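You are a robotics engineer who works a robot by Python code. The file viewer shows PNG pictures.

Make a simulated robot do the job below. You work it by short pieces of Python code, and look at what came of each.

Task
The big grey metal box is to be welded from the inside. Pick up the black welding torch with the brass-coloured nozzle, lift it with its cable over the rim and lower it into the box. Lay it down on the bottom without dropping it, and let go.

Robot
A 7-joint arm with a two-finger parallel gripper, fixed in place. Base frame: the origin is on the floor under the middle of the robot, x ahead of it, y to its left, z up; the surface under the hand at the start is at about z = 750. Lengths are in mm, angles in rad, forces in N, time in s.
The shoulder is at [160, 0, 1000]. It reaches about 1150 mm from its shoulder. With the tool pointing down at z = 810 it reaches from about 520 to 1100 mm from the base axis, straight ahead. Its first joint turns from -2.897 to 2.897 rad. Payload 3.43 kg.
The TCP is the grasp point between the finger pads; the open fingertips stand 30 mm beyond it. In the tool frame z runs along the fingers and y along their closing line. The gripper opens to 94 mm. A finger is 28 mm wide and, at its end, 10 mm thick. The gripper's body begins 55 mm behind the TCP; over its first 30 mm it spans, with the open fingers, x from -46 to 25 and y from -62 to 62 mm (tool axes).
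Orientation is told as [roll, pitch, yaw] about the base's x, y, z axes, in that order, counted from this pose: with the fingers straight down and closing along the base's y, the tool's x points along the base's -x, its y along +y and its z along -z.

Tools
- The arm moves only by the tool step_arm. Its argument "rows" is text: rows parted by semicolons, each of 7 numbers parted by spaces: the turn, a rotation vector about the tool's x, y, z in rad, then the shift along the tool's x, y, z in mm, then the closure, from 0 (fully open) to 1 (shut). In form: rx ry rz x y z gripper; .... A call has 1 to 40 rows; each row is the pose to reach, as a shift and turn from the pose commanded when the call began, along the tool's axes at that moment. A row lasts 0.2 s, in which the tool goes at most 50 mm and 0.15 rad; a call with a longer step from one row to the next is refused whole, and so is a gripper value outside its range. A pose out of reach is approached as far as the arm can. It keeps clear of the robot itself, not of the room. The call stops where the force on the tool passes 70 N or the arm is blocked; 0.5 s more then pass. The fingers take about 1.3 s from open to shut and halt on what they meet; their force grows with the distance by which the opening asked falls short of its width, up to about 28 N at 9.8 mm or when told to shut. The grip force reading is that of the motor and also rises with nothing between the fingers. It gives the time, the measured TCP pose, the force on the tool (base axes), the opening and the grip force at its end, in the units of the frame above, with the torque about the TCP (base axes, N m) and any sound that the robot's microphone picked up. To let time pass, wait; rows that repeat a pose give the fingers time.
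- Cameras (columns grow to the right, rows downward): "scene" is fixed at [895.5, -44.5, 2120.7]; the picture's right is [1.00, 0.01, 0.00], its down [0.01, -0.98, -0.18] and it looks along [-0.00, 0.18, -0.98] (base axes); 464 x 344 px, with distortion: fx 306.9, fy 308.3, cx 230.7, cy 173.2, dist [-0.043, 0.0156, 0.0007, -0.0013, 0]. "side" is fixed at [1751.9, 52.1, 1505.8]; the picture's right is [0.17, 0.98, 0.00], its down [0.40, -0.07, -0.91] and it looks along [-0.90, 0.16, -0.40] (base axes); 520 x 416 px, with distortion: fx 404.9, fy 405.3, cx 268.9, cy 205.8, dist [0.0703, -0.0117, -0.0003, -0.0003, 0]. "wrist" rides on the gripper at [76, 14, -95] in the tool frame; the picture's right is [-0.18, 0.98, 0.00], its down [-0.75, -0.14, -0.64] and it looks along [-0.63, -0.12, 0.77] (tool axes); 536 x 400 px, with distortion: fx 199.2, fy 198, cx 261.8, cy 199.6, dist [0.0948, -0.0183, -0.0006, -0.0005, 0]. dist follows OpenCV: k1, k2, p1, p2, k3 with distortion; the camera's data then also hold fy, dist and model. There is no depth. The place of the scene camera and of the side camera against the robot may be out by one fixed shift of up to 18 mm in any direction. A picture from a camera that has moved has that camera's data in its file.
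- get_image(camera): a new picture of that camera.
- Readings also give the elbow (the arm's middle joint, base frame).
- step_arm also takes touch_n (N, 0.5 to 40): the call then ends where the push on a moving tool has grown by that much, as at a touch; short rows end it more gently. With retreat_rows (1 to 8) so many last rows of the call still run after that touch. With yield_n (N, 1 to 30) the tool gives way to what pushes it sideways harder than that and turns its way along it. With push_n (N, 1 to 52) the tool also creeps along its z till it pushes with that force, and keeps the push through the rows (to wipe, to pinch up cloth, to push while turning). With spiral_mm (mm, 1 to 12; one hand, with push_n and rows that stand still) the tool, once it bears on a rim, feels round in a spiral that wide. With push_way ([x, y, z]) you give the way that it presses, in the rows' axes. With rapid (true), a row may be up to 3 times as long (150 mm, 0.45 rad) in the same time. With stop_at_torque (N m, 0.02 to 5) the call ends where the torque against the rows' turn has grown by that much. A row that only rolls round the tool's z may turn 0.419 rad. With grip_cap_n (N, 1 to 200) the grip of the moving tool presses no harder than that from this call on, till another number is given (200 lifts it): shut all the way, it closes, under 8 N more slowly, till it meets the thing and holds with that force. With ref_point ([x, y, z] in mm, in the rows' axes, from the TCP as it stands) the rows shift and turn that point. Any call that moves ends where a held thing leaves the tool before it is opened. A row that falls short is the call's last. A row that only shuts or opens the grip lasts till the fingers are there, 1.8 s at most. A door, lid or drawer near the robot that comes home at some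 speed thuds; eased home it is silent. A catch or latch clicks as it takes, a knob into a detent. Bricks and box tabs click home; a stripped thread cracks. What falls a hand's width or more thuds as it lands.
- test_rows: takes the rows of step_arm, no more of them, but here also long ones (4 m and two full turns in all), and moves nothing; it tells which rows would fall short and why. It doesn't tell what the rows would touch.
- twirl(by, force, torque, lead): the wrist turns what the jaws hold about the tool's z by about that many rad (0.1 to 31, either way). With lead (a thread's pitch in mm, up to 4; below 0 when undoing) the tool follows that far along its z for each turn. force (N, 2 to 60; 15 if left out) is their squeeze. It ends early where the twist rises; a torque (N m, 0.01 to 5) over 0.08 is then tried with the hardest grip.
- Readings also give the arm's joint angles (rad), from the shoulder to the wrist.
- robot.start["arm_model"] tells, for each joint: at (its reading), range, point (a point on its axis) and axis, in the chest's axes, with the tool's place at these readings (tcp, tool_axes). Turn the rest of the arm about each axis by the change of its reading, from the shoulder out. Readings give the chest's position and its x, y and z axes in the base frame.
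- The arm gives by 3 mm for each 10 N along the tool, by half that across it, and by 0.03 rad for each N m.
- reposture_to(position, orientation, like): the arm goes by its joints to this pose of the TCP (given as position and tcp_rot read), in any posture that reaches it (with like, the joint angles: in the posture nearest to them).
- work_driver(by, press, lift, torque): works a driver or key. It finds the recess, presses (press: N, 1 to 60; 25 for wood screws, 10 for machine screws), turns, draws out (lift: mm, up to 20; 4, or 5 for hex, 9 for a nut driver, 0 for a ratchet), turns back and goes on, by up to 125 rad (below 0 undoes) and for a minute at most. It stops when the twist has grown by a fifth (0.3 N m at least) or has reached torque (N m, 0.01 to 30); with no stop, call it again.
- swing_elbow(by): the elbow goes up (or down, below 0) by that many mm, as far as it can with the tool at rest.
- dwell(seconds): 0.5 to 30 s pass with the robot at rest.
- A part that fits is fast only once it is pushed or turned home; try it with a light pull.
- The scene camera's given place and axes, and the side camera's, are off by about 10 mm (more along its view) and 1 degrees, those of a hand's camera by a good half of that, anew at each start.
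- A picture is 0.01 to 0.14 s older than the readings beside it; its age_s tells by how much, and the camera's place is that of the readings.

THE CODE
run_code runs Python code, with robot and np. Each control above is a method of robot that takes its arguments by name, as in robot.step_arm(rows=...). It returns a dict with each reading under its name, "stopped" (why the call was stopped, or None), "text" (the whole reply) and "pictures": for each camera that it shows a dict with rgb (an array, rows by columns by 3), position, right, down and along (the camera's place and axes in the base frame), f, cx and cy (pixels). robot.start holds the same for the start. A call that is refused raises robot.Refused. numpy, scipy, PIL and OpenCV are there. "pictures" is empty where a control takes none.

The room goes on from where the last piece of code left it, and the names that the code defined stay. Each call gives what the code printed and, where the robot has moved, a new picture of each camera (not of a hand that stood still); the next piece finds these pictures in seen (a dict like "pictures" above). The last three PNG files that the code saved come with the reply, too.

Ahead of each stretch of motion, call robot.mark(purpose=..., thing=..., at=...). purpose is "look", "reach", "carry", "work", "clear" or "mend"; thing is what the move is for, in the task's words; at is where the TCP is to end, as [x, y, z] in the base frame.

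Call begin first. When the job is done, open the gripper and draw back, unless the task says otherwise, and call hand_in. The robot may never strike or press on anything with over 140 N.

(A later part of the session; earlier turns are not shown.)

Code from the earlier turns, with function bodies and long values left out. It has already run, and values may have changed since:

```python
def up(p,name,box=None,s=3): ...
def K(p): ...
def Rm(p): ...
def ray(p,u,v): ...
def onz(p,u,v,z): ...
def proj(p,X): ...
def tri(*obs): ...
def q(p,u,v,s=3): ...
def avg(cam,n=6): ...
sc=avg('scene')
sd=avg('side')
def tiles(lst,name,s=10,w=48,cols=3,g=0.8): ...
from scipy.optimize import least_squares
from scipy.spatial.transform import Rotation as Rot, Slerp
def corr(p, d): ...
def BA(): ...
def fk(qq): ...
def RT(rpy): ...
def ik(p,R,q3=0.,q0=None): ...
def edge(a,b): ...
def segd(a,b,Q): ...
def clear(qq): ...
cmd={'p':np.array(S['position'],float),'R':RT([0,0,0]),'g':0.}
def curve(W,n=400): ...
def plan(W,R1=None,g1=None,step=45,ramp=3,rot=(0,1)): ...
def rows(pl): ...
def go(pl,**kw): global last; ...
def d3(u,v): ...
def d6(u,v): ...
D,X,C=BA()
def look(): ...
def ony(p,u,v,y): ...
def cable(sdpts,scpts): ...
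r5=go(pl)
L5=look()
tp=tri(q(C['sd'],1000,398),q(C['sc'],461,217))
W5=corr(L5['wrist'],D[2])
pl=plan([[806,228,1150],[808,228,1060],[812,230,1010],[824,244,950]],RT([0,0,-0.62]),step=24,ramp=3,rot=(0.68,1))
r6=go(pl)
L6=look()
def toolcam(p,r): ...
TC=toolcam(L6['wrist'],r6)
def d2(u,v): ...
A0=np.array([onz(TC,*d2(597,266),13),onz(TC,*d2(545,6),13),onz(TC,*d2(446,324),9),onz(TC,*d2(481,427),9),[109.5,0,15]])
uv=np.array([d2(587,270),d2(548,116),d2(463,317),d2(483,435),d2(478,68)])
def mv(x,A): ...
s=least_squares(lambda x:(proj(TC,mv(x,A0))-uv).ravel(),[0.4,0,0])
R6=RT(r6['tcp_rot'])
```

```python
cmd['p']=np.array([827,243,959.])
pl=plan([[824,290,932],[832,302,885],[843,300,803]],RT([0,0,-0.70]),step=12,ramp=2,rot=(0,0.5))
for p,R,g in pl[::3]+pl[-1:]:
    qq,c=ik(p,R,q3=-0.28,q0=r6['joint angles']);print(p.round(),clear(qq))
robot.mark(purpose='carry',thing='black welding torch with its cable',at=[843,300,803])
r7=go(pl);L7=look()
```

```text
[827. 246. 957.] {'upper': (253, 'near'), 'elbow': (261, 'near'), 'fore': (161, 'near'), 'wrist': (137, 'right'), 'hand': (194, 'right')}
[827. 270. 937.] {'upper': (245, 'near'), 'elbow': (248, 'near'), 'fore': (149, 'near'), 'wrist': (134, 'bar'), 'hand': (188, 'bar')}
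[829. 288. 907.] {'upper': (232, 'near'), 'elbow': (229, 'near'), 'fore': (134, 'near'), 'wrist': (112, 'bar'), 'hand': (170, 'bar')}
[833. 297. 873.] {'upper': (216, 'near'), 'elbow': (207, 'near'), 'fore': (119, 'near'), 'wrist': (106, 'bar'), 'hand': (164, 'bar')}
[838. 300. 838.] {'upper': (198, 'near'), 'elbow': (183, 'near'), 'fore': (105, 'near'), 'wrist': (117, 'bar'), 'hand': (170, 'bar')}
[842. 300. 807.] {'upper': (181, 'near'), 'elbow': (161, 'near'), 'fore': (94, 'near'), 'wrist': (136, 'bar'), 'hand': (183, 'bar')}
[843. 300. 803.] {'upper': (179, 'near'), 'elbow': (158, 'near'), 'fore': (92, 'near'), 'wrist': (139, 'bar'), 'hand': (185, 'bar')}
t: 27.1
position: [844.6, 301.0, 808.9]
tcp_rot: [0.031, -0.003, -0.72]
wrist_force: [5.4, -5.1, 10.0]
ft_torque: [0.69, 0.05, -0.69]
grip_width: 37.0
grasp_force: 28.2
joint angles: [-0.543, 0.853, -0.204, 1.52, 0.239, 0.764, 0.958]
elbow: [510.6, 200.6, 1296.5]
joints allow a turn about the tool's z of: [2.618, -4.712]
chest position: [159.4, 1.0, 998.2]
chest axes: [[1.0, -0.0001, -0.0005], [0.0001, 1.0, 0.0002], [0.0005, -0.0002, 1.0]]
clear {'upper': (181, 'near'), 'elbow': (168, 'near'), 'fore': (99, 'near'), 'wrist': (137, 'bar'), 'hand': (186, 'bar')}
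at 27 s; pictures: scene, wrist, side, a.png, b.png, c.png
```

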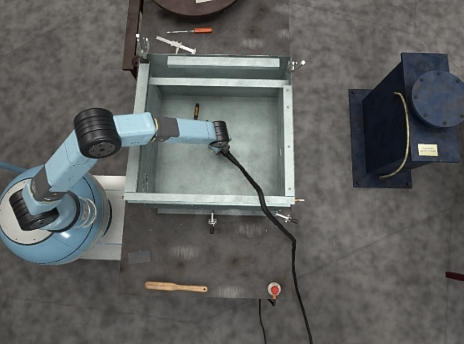

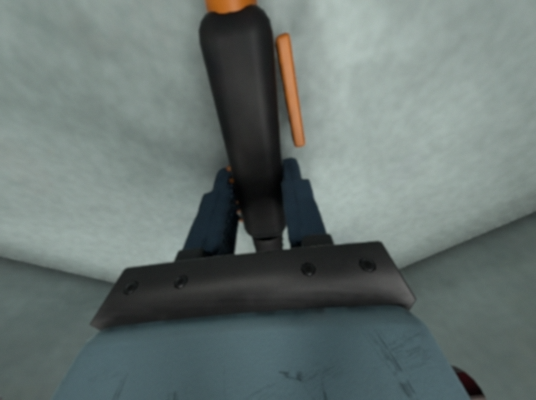

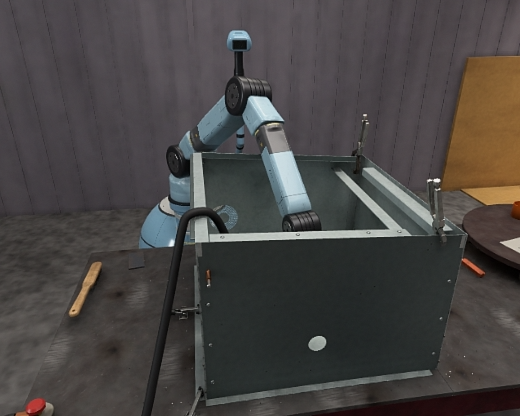

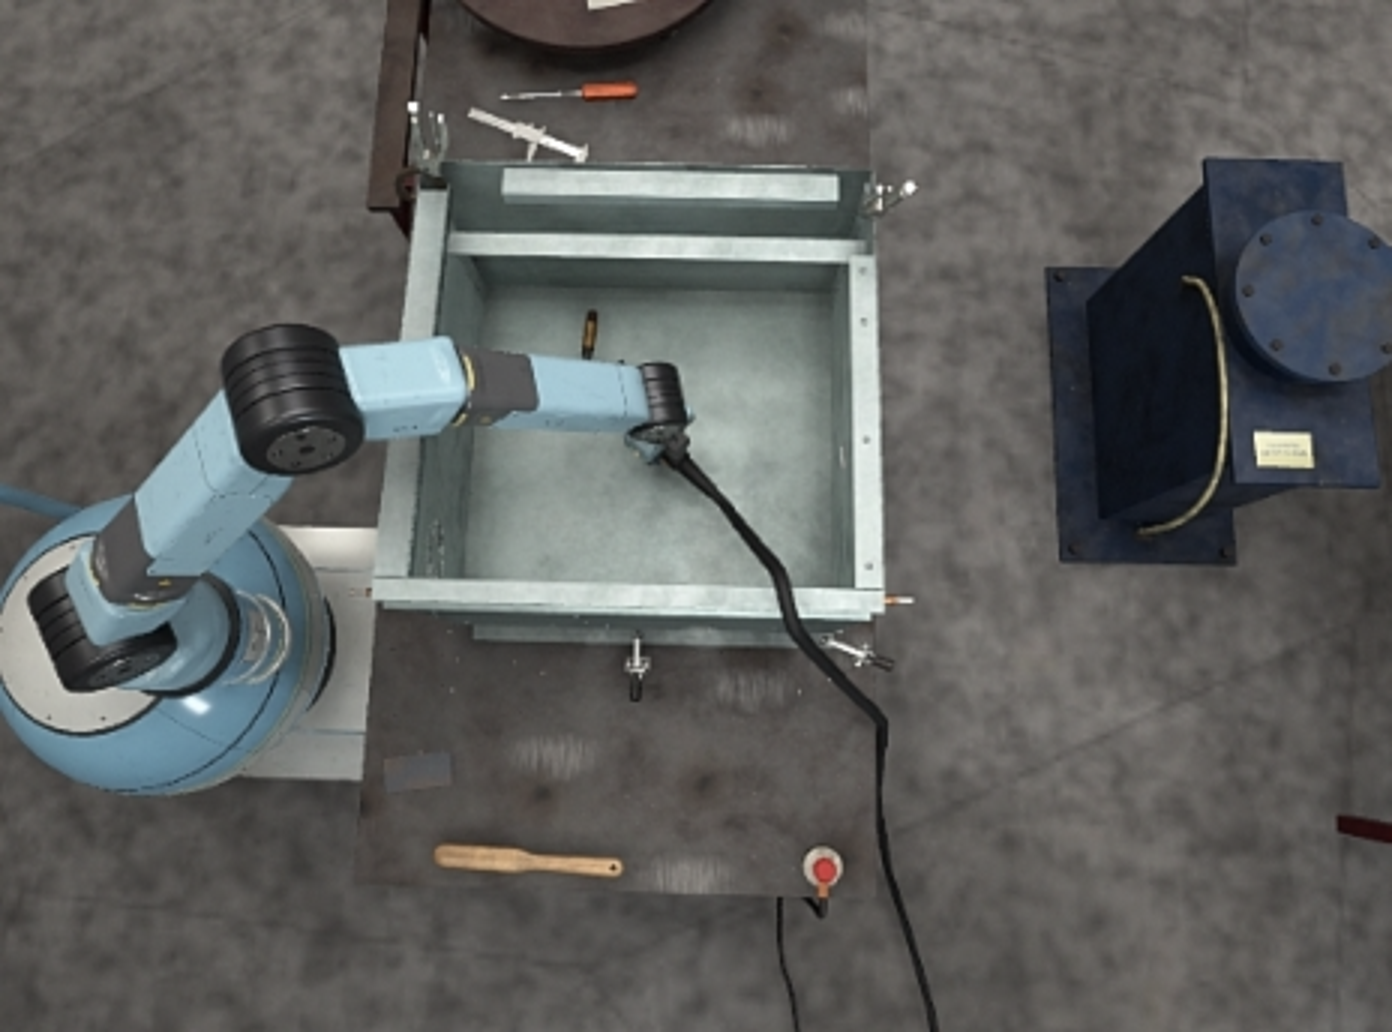

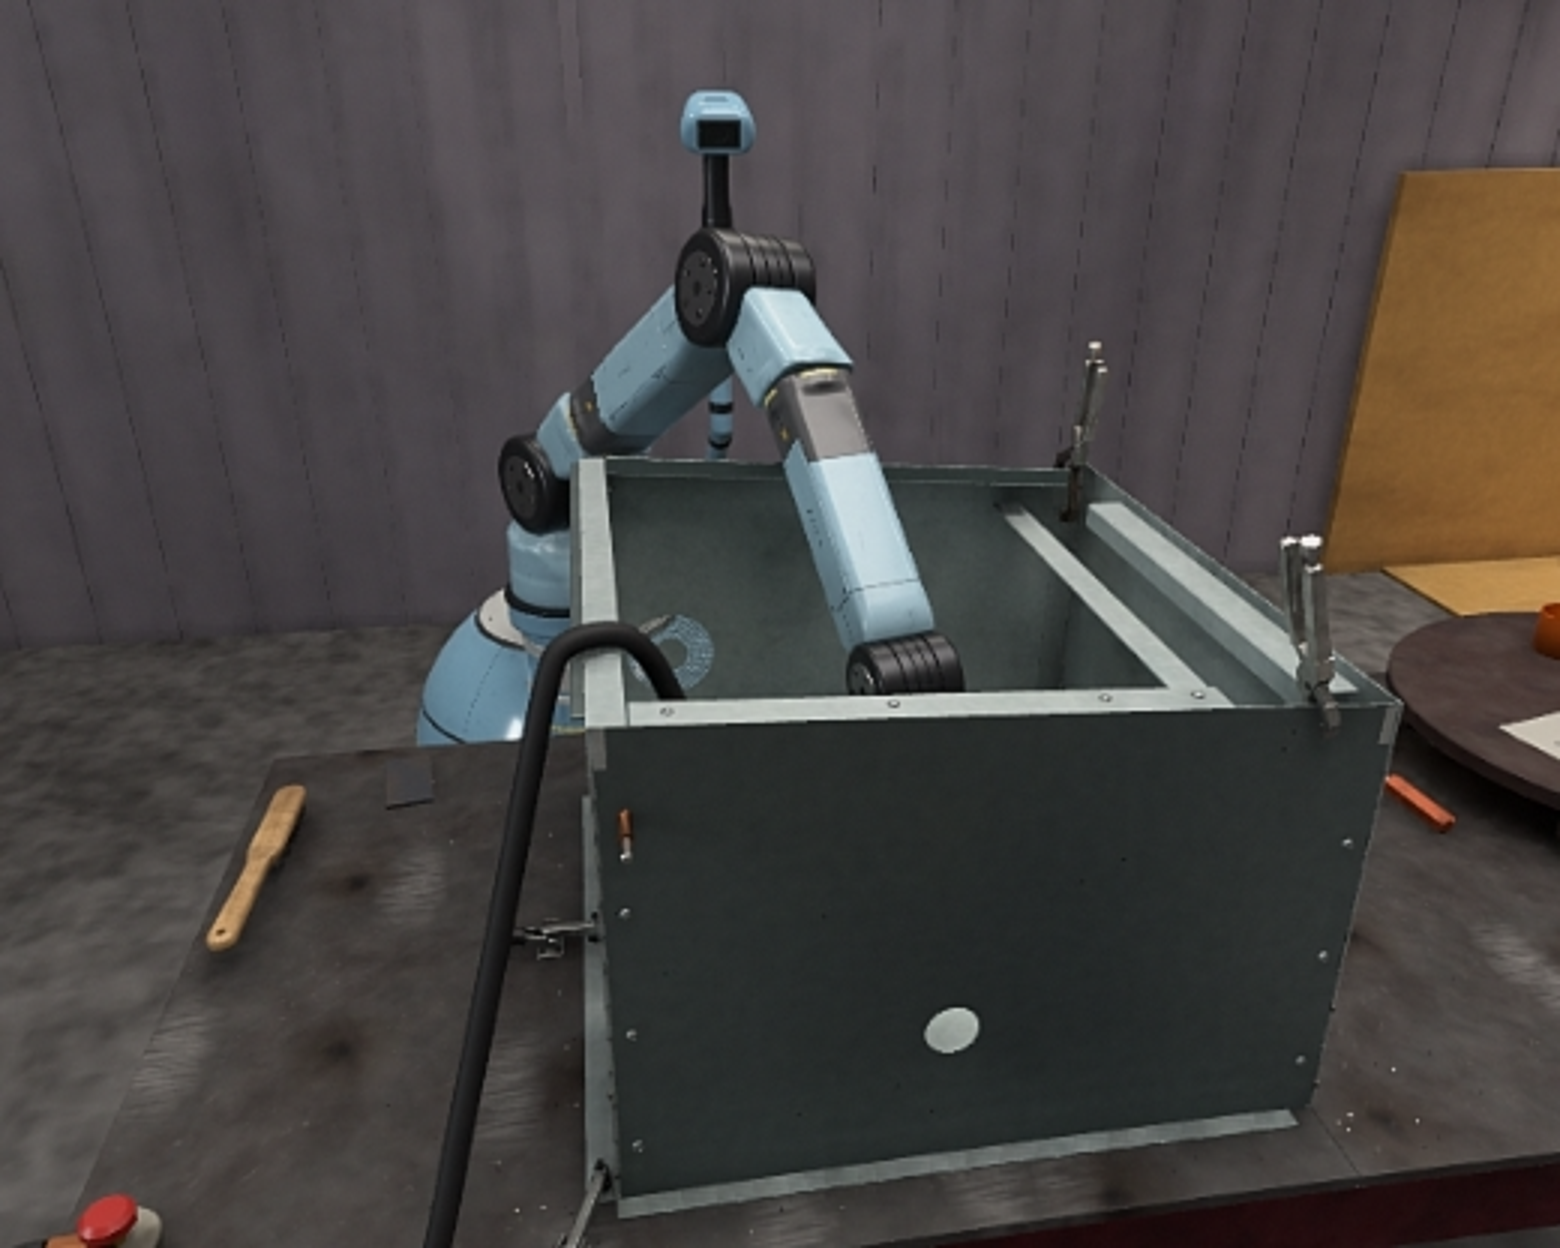

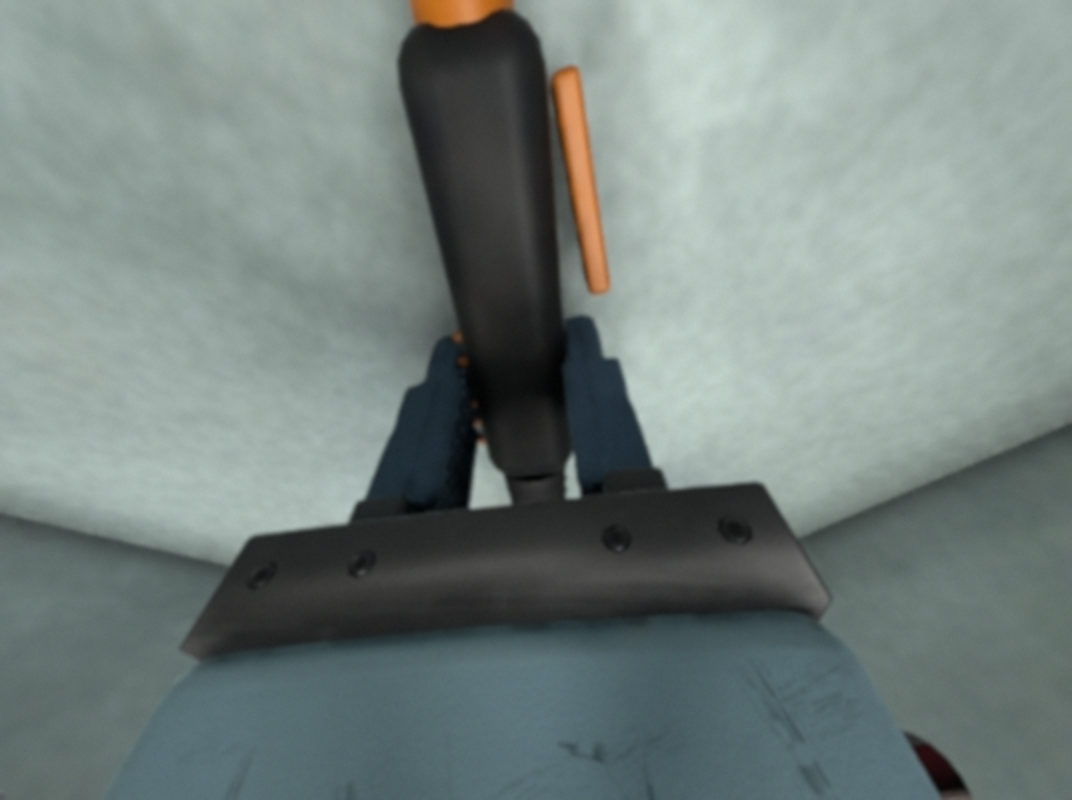

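```python
def mv6(x,A): return Rot.from_rotvec(x[:3]).apply(np.array(A,float)-[0,0,18])+[0,0,18]+x[3:]
def pose(r,uv,idx,tipuv):
    R=RT(r['tcp_rot'])
    f=lambda x:np.r_[(proj(TC,mv6(x,A0[idx]))-uv).ravel(),x[4],x[2]*100,(proj(C['sc'],r['position']+R@mv6(x,[253,76,18]))[0]-tipuv)]
    s=least_squares(f,np.zeros(6));print(s.x.round(3),s.fun.round(1))
    for n,a in dict(tip=[253,76,18],bend=[191,0,18],collar=[109,0,18],centre=[0,0,18],tail=[-97,0,18],trig=A0[0]).items():
        t=mv6(s.x,a);print(n,t.round(1),(r['position']+R@t).round())
pose(r7,np.array([d2(599,289),d2(565,73),d2(457,337),d2(481,437)]),[0,1,2,3],d3(593,311))
for x,y in((875,225),(885,210)):
    qq,c=ik(np.array([x,y,786]),RT([0,0,-0.75]),q3=-0.2,q0=r7['joint angles']);print(x,y,clear(qq))
```

```text
[-0.077 -0.148  0.03  -9.474  0.006  1.189] [ 0.5  0.8 -1.8 -0.2  0.9 -1.4  1.4  1.1  0.   3.  -0.9 -0.4]
tip [238.8  84.7  50.1] [722. 523. 761.]
bend [179.4   6.8  47.1] [715. 425. 762.]
collar [98.3  3.9 35.1] [774. 369. 774.]
centre [-9.5  0.  19.2] [852. 295. 790.]
tail [-105.4   -3.4    5. ] [922. 229. 804.]
trig [32.2 30.2 18.1] [841. 345. 792.]
875 225 {'upper': (153, 'near'), 'elbow': (139, 'near'), 'fore': (107, 'near'), 'wrist': (188, 'right'), 'hand': (229, 'right')}
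885 210 {'upper': (147, 'near'), 'elbow': (134, 'near'), 'fore': (110, 'near'), 'wrist': (179, 'right'), 'hand': (218, 'right')}
at 27 s; pictures: none, as the robot has not moved
```

```python
cmd['p']=np.array([844,302,806.])
pl=plan([[844,301,791],[855,282,792],[882,230,792]],RT([0,0,-0.76]),step=12,ramp=2,rot=(0.15,1))
robot.mark(purpose='carry',thing='black welding torch with its cable',at=[882,230,787])
r8=go(pl);L8=look()
```

```text
t: 29.9
position: [878.5, 231.9, 791.5]
tcp_rot: [0.003, -0.004, -0.759]
wrist_force: [-1.8, 1.7, 12.0]
ft_torque: [0.11, 0.46, -0.17]
grip_width: 35.8
grasp_force: 28.2
joint angles: [-0.447, 0.894, -0.215, 1.48, 0.237, 0.785, 0.904]
elbow: [538.0, 171.8, 1278.8]
joints allow a turn about the tool's z of: [2.618, -4.712]
chest position: [159.2, 1.2, 998.2]
chest axes: [[1.0, 0.0, -0.0003], [0.0, 1.0, 0.0], [0.0003, 0.0, 1.0]]
clear {'upper': (155, 'near'), 'elbow': (141, 'near'), 'fore': (108, 'near'), 'wrist': (185, 'right'), 'hand': (228, 'right')}
at 30 s; pictures: scene, wrist, side, a.png, b.png, c.png
```

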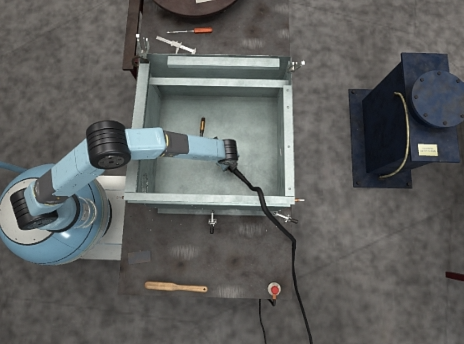

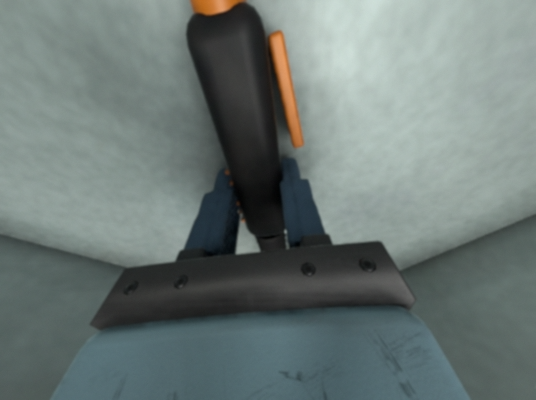

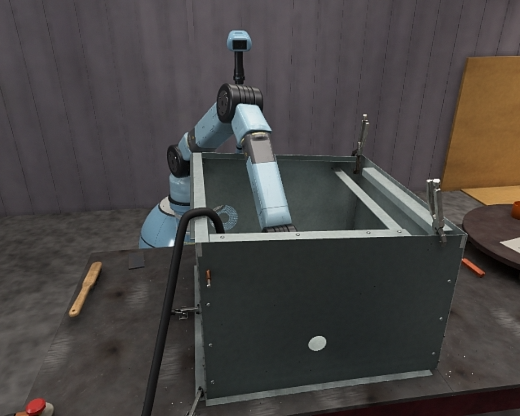

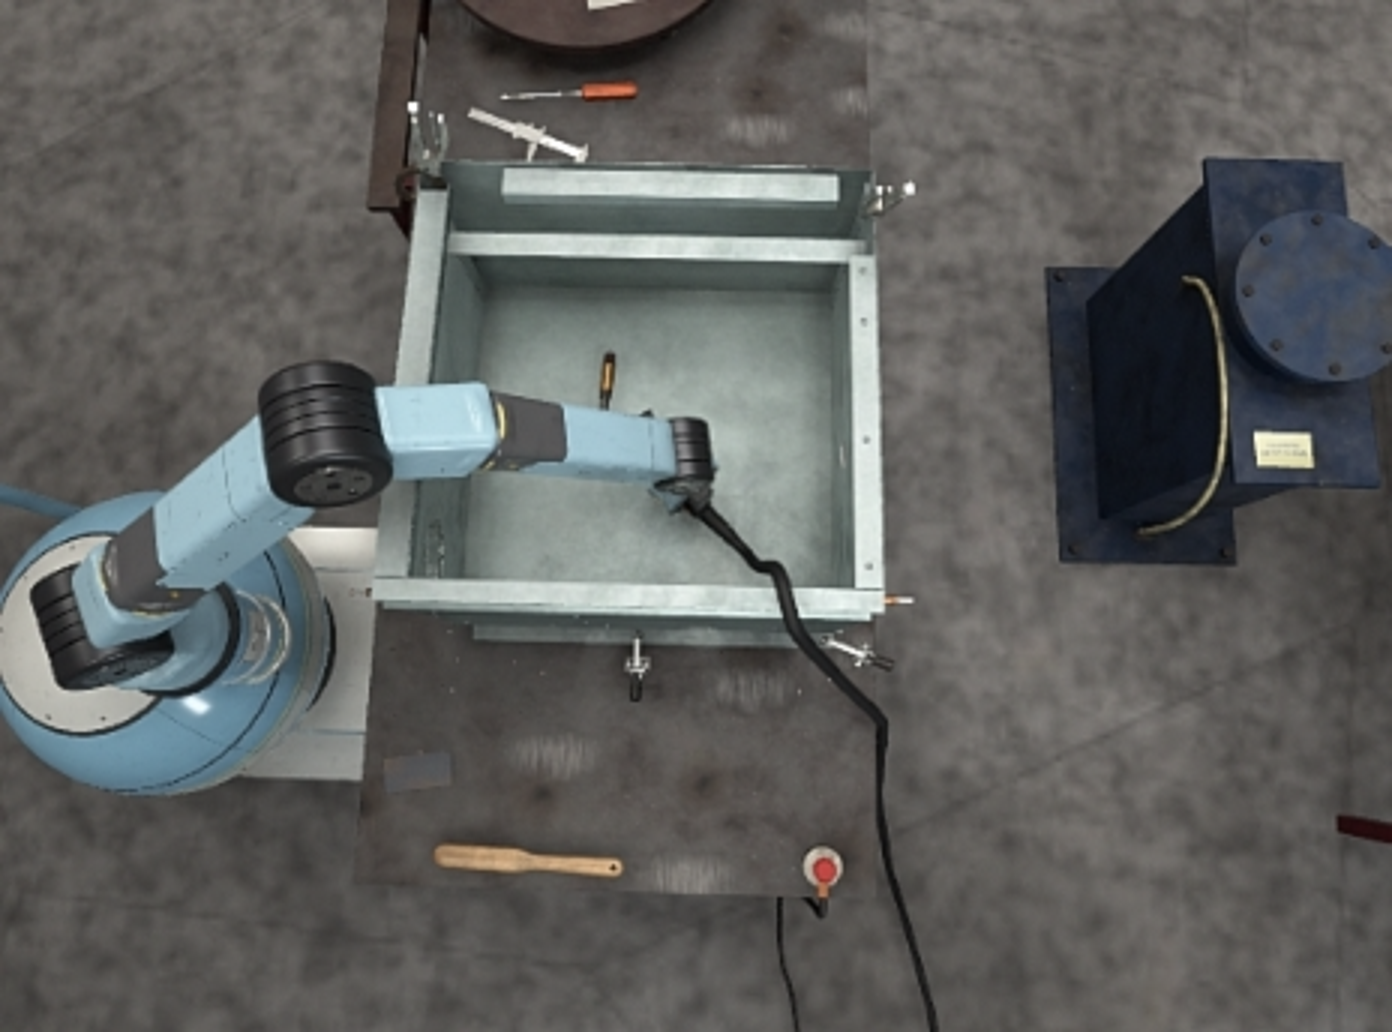

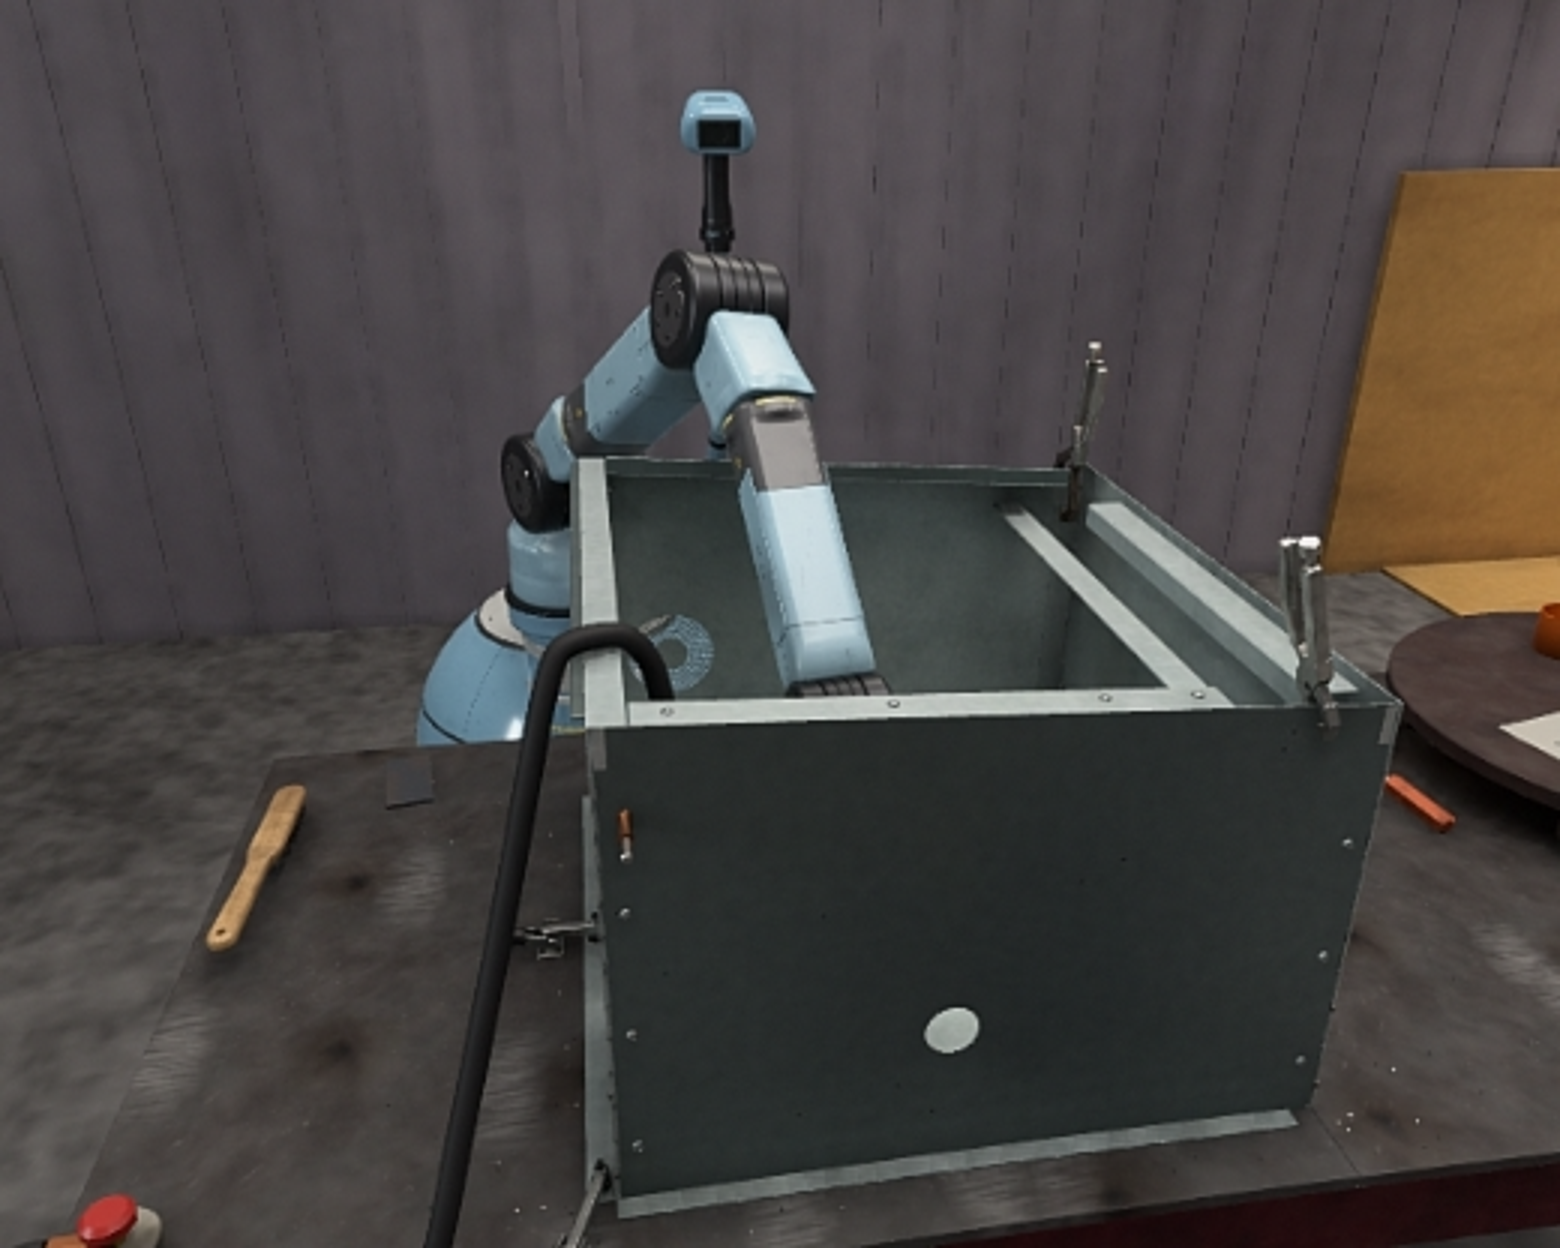

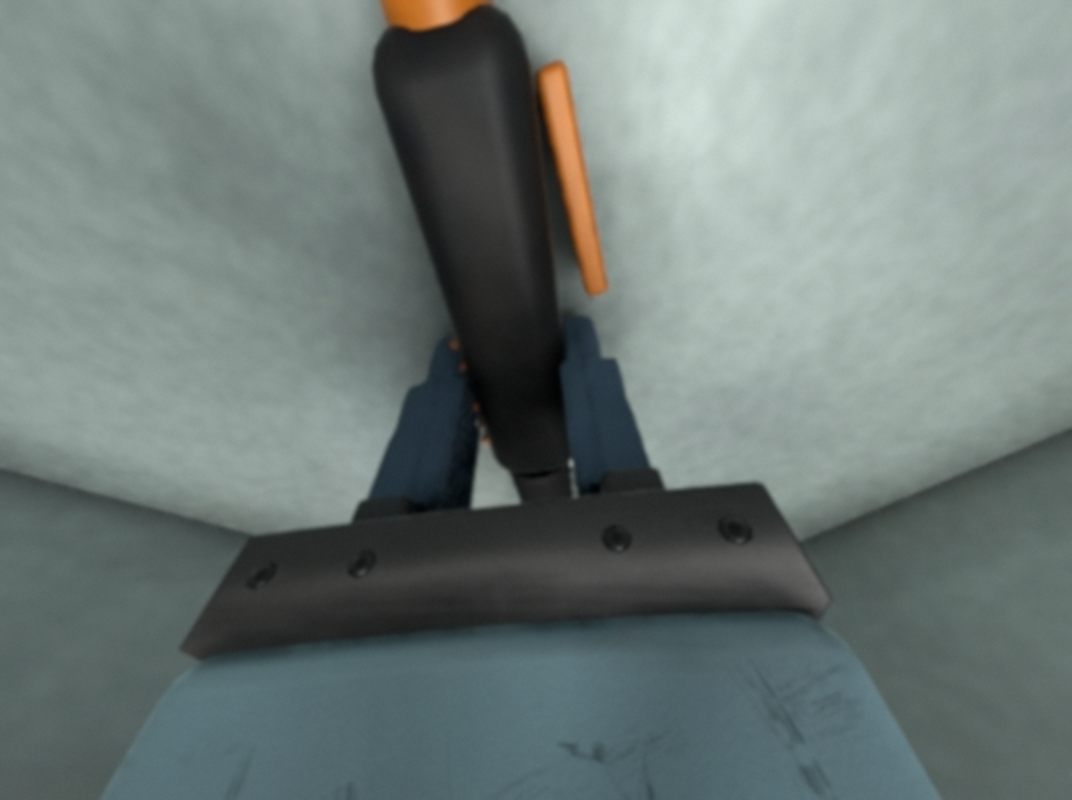

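```python
pose(r8,np.array([d2(596,291),d2(551,68),d2(455,344),d2(486,439)]),[0,1,2,3],d3(610,353))
sc8=avg('scene',4);sd8=avg('side',4)
tiles([(sc,295,68),(sc8,295,68),(sc8,245,180),(sd,438,200),(sd8,438,200),(sc8,210,135)],'a.png')
```

```text
[ 0.006 -0.028  0.004 -8.911 -0.273  2.09 ] [ 0.4 -0.2 -0.3  0.2  0.2 -0.4  0.1  0.4 -0.3  0.4 -0.3 -0.9]
tip [243.7  76.6  27.5] [755. 455. 763.]
bend [182.    0.4  25.4] [747. 357. 765.]
collar [100.    0.1  23.1] [806. 301. 768.]
centre [-8.9 -0.3 20.1] [885. 226. 771.]
tail [-105.9   -0.6   17.4] [955. 159. 775.]
trig [33.2 29.  16.4] [874. 276. 775.]
at 30 s; pictures: a.png
```

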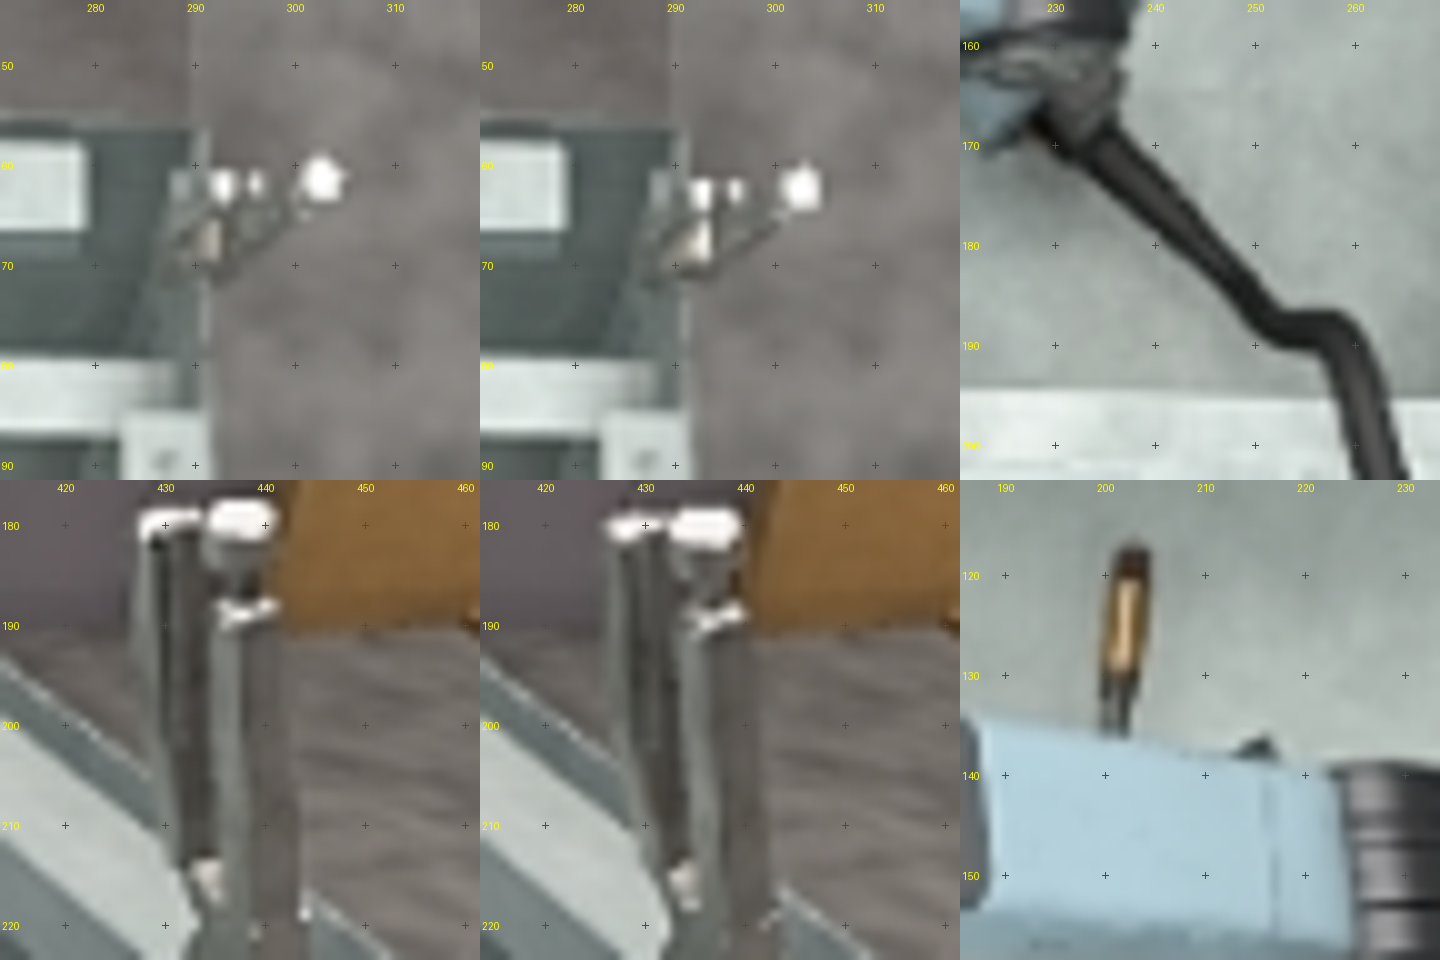

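```python
robot.mark(purpose='clear',thing='black welding torch',at=[879,232,791])
cmd['p']=np.array([879,231.5,789.])
r9=go([(cmd['p'],cmd['R'],0.2)])
w9=robot.get_image(camera='wrist')['pictures']['wrist'];up(w9,'c.png',s=2)
```

```text
t: 32.8
position: [880.4, 232.6, 793.5]
tcp_rot: [0.002, 0.004, -0.761]
wrist_force: [-0.1, 0.4, 0.2]
mean force: [-0.06, 0.01, 0.01]
ft_torque: [0.03, 0.01, 0.02]
grip_width: 74.7
grasp_force: 0.1
joint angles: [-0.445, 0.894, -0.213, 1.473, 0.239, 0.798, 0.904]
elbow: [536.4, 173.7, 1280.3]
joints allow a turn about the tool's z of: [2.618, -4.712]
chest position: [159.7, 1.2, 998.1]
chest axes: [[1.0, 0.0, -0.0008], [0.0, 1.0, 0.0], [0.0008, 0.0, 1.0]]
clear {'upper': (155, 'near'), 'elbow': (141, 'near'), 'fore': (110, 'near'), 'wrist': (184, 'right'), 'hand': (227, 'right')}
at 33 s; pictures: scene, wrist, side, c.png
```

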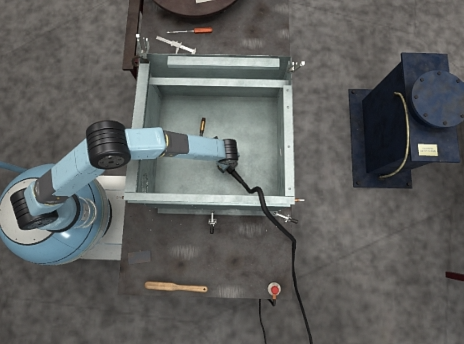

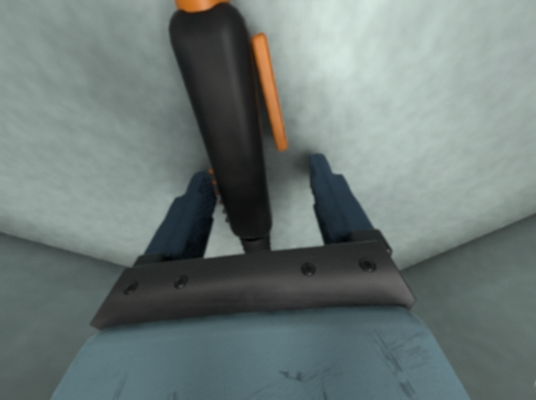

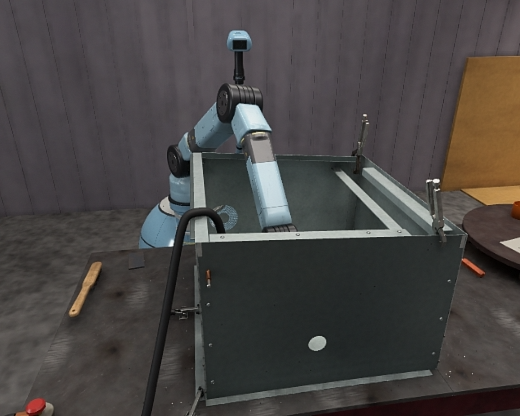

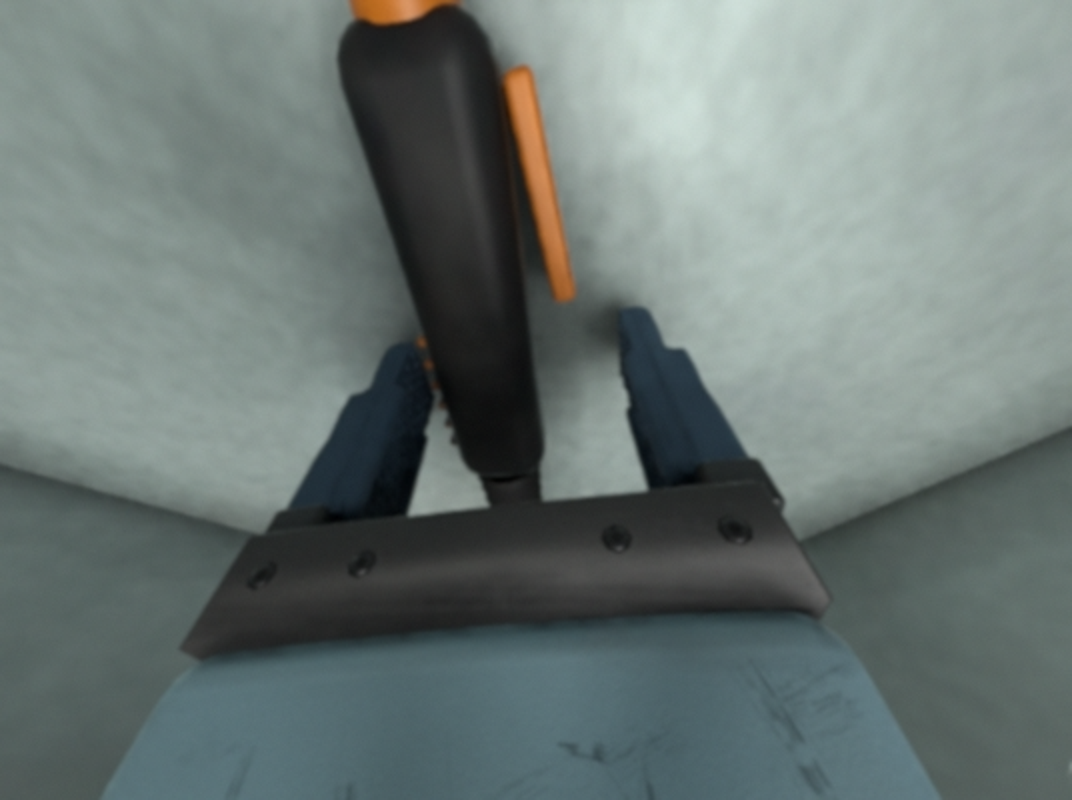

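```python
cmd['p']=np.array(r9['position'],float)
pl=plan([[878,235,920],[850,250,1130],[720,245,1310]],None,0.0,step=45,ramp=4)
for p,R,g in pl[::2]:
    qq,c=ik(p,R,q3=-0.25,q0=r9['joint angles']);assert min(clear(qq).values())[0]>95
robot.mark(purpose='clear',thing='black welding torch',at=[720,245,1310])
r10=go(pl);L10=look()
```

```text
t: 36.5
position: [720.6, 239.3, 1298.2]
tcp_rot: [-0.002, 0.004, -0.762]
wrist_force: [-0.4, -1.1, 0.0]
ft_torque: [0.0, 0.0, 0.05]
grip_width: 94.2
grasp_force: 0.0
joint angles: [-0.604, 0.26, -0.264, 1.337, 0.068, 1.557, 1.11]
elbow: [305.6, 84.3, 1471.4]
joints allow a turn about the tool's z of: [1.92, -4.189]
chest position: [159.5, 1.3, 998.1]
chest axes: [[1.0, 0.0, -0.0007], [0.0, 1.0, -0.0001], [0.0007, 0.0001, 1.0]]
clear {'upper': (347, 'near'), 'elbow': (399, 'near'), 'fore': (376, 'near'), 'wrist': (387, 'right'), 'hand': (214, 'near')}
at 37 s; pictures: scene, wrist, side, a.png, b.png, c.png
```

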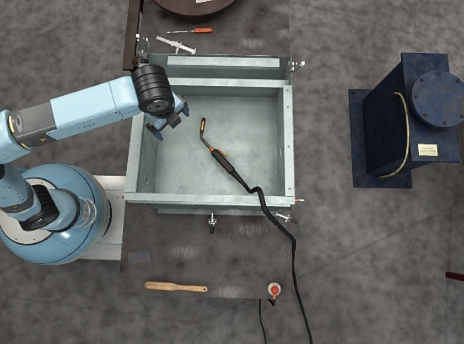

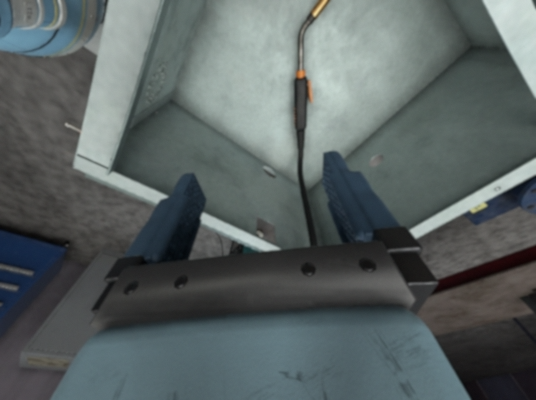

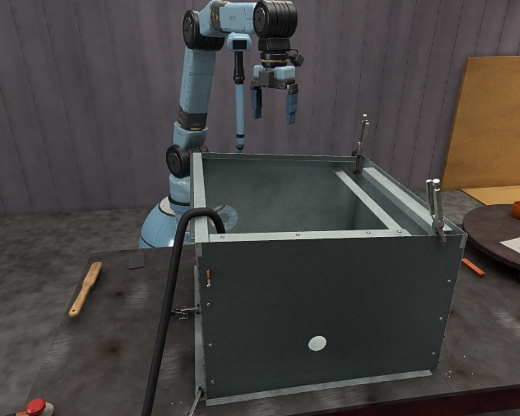

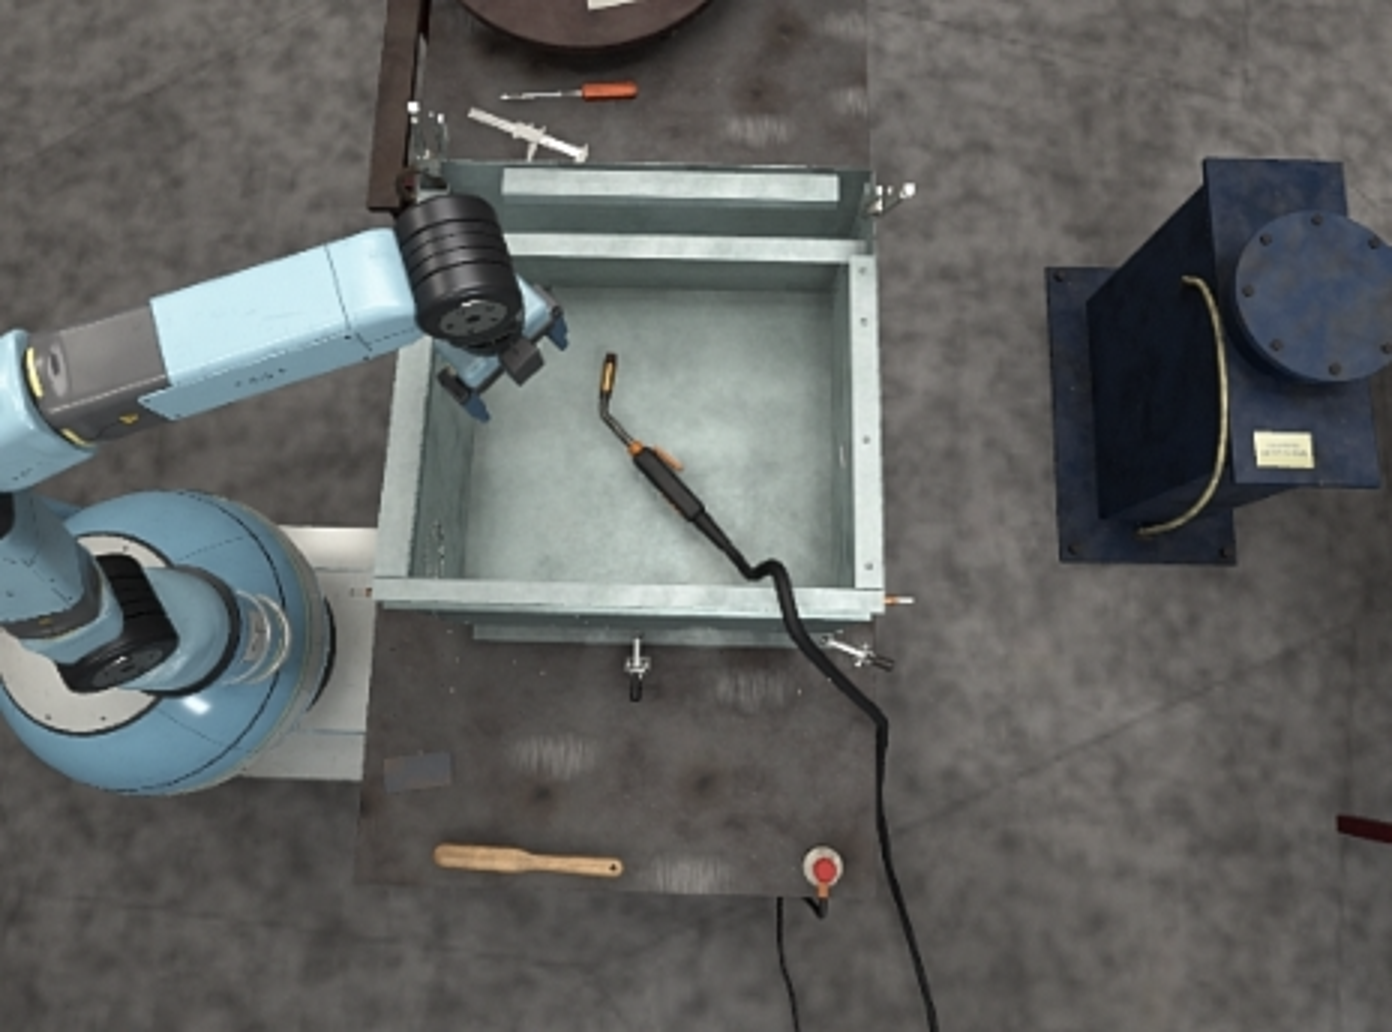

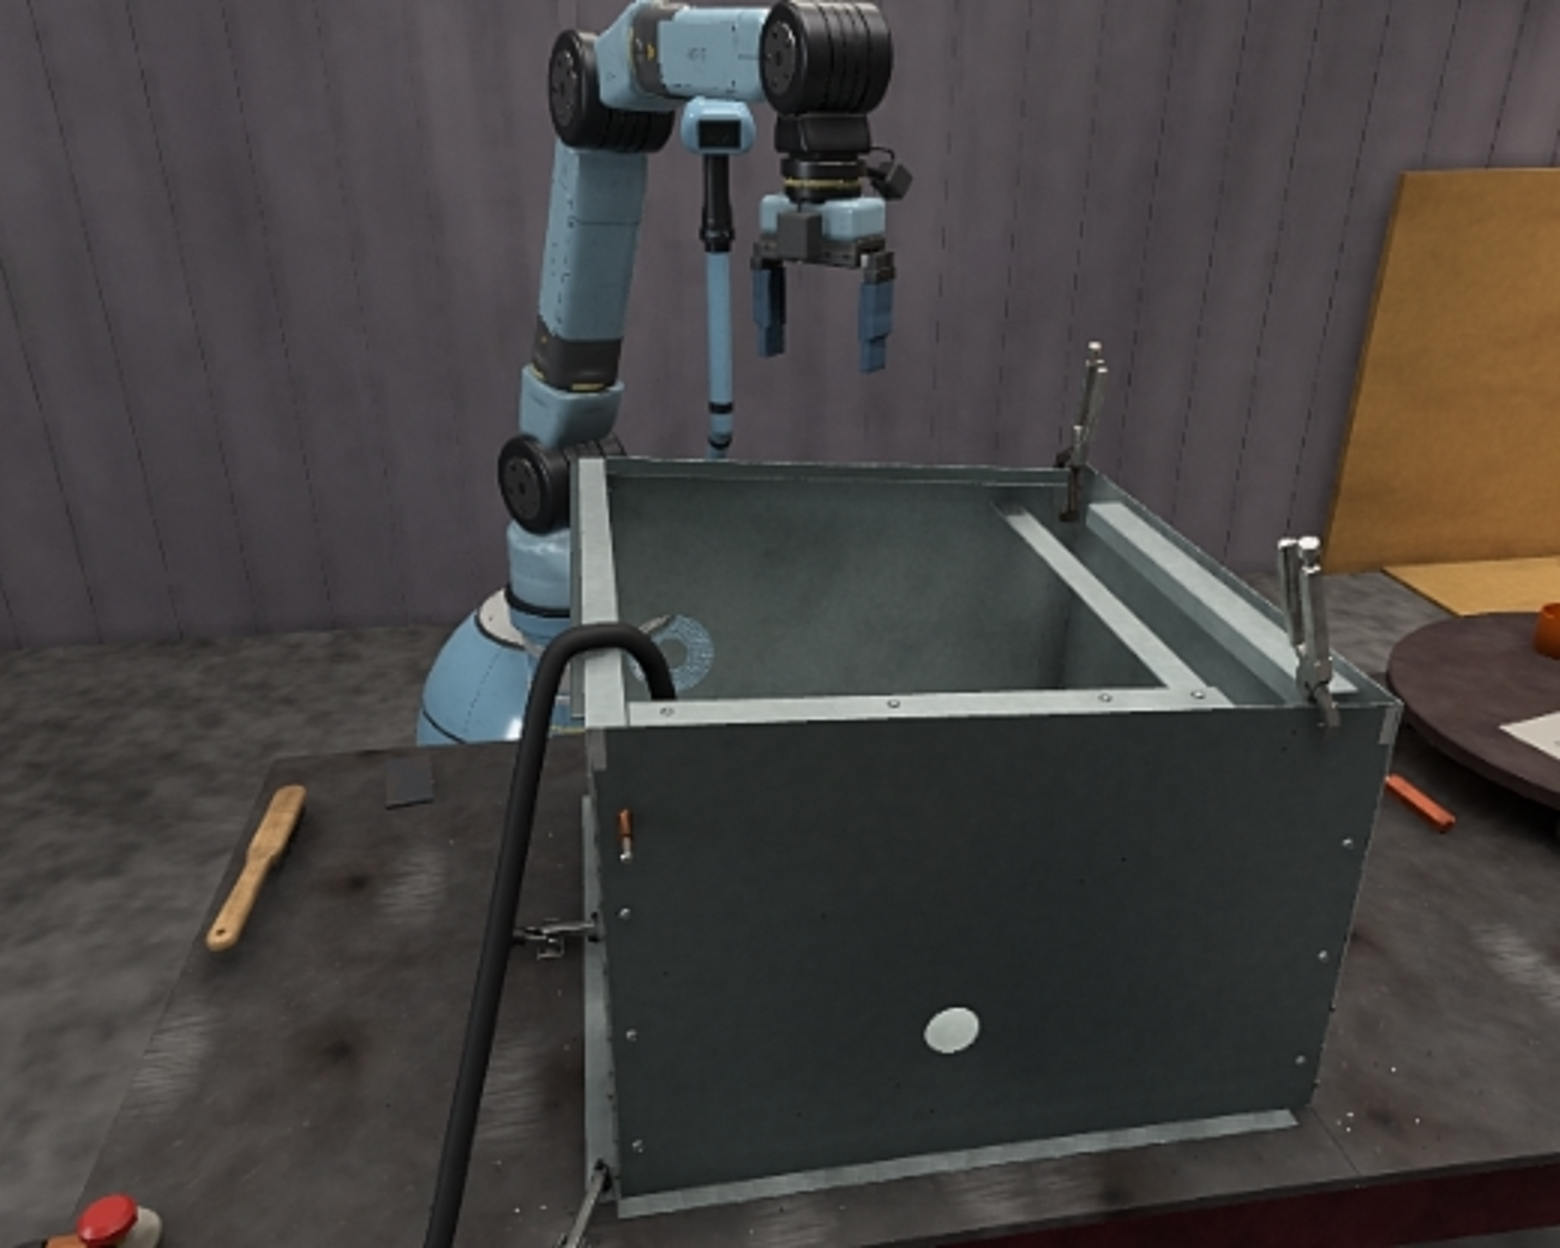

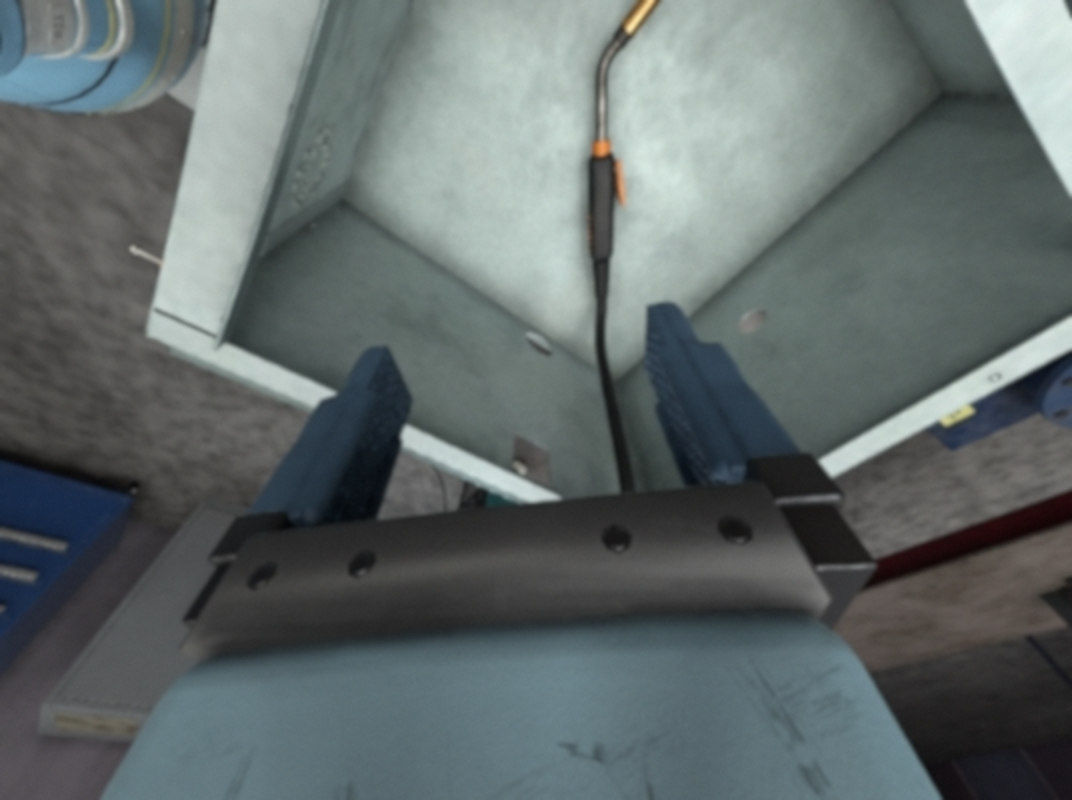

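```python
W=corr(L10['wrist'],D[2])
print('collar',tri(q(W,601,149,2),q(C['sc'],636,448)),'handle end',tri(q(W,601,258,2),q(C['sc'],696,514)),'nozzle base',tri(q(W,626,33,2),q(C['sc'],606,393)))
a=np.asarray(r9['pictures']['scene']['rgb'],float) if 'scene' in r9['pictures'] else None
now=robot.get_image(camera='scene')['pictures']['scene']
if a is not None: tiles([(r9['pictures']['scene'],245,180),(now,245,180),(r9['pictures']['scene'],205,130),(now,205,130)],'a.png',cols=2,s=8)
```

```text
collar (array([802.2, 296.1, 772.1]), [0.6, 0.6]) handle end (array([896.4, 195.1, 780.6]), [0.3, 0.3]) nozzle base (array([752.1, 389.6, 753.4]), [1.0, 1.0])
at 37 s; pictures: none, as the robot has not moved
```

Request:
hand_in()

```text
Handed in.
```

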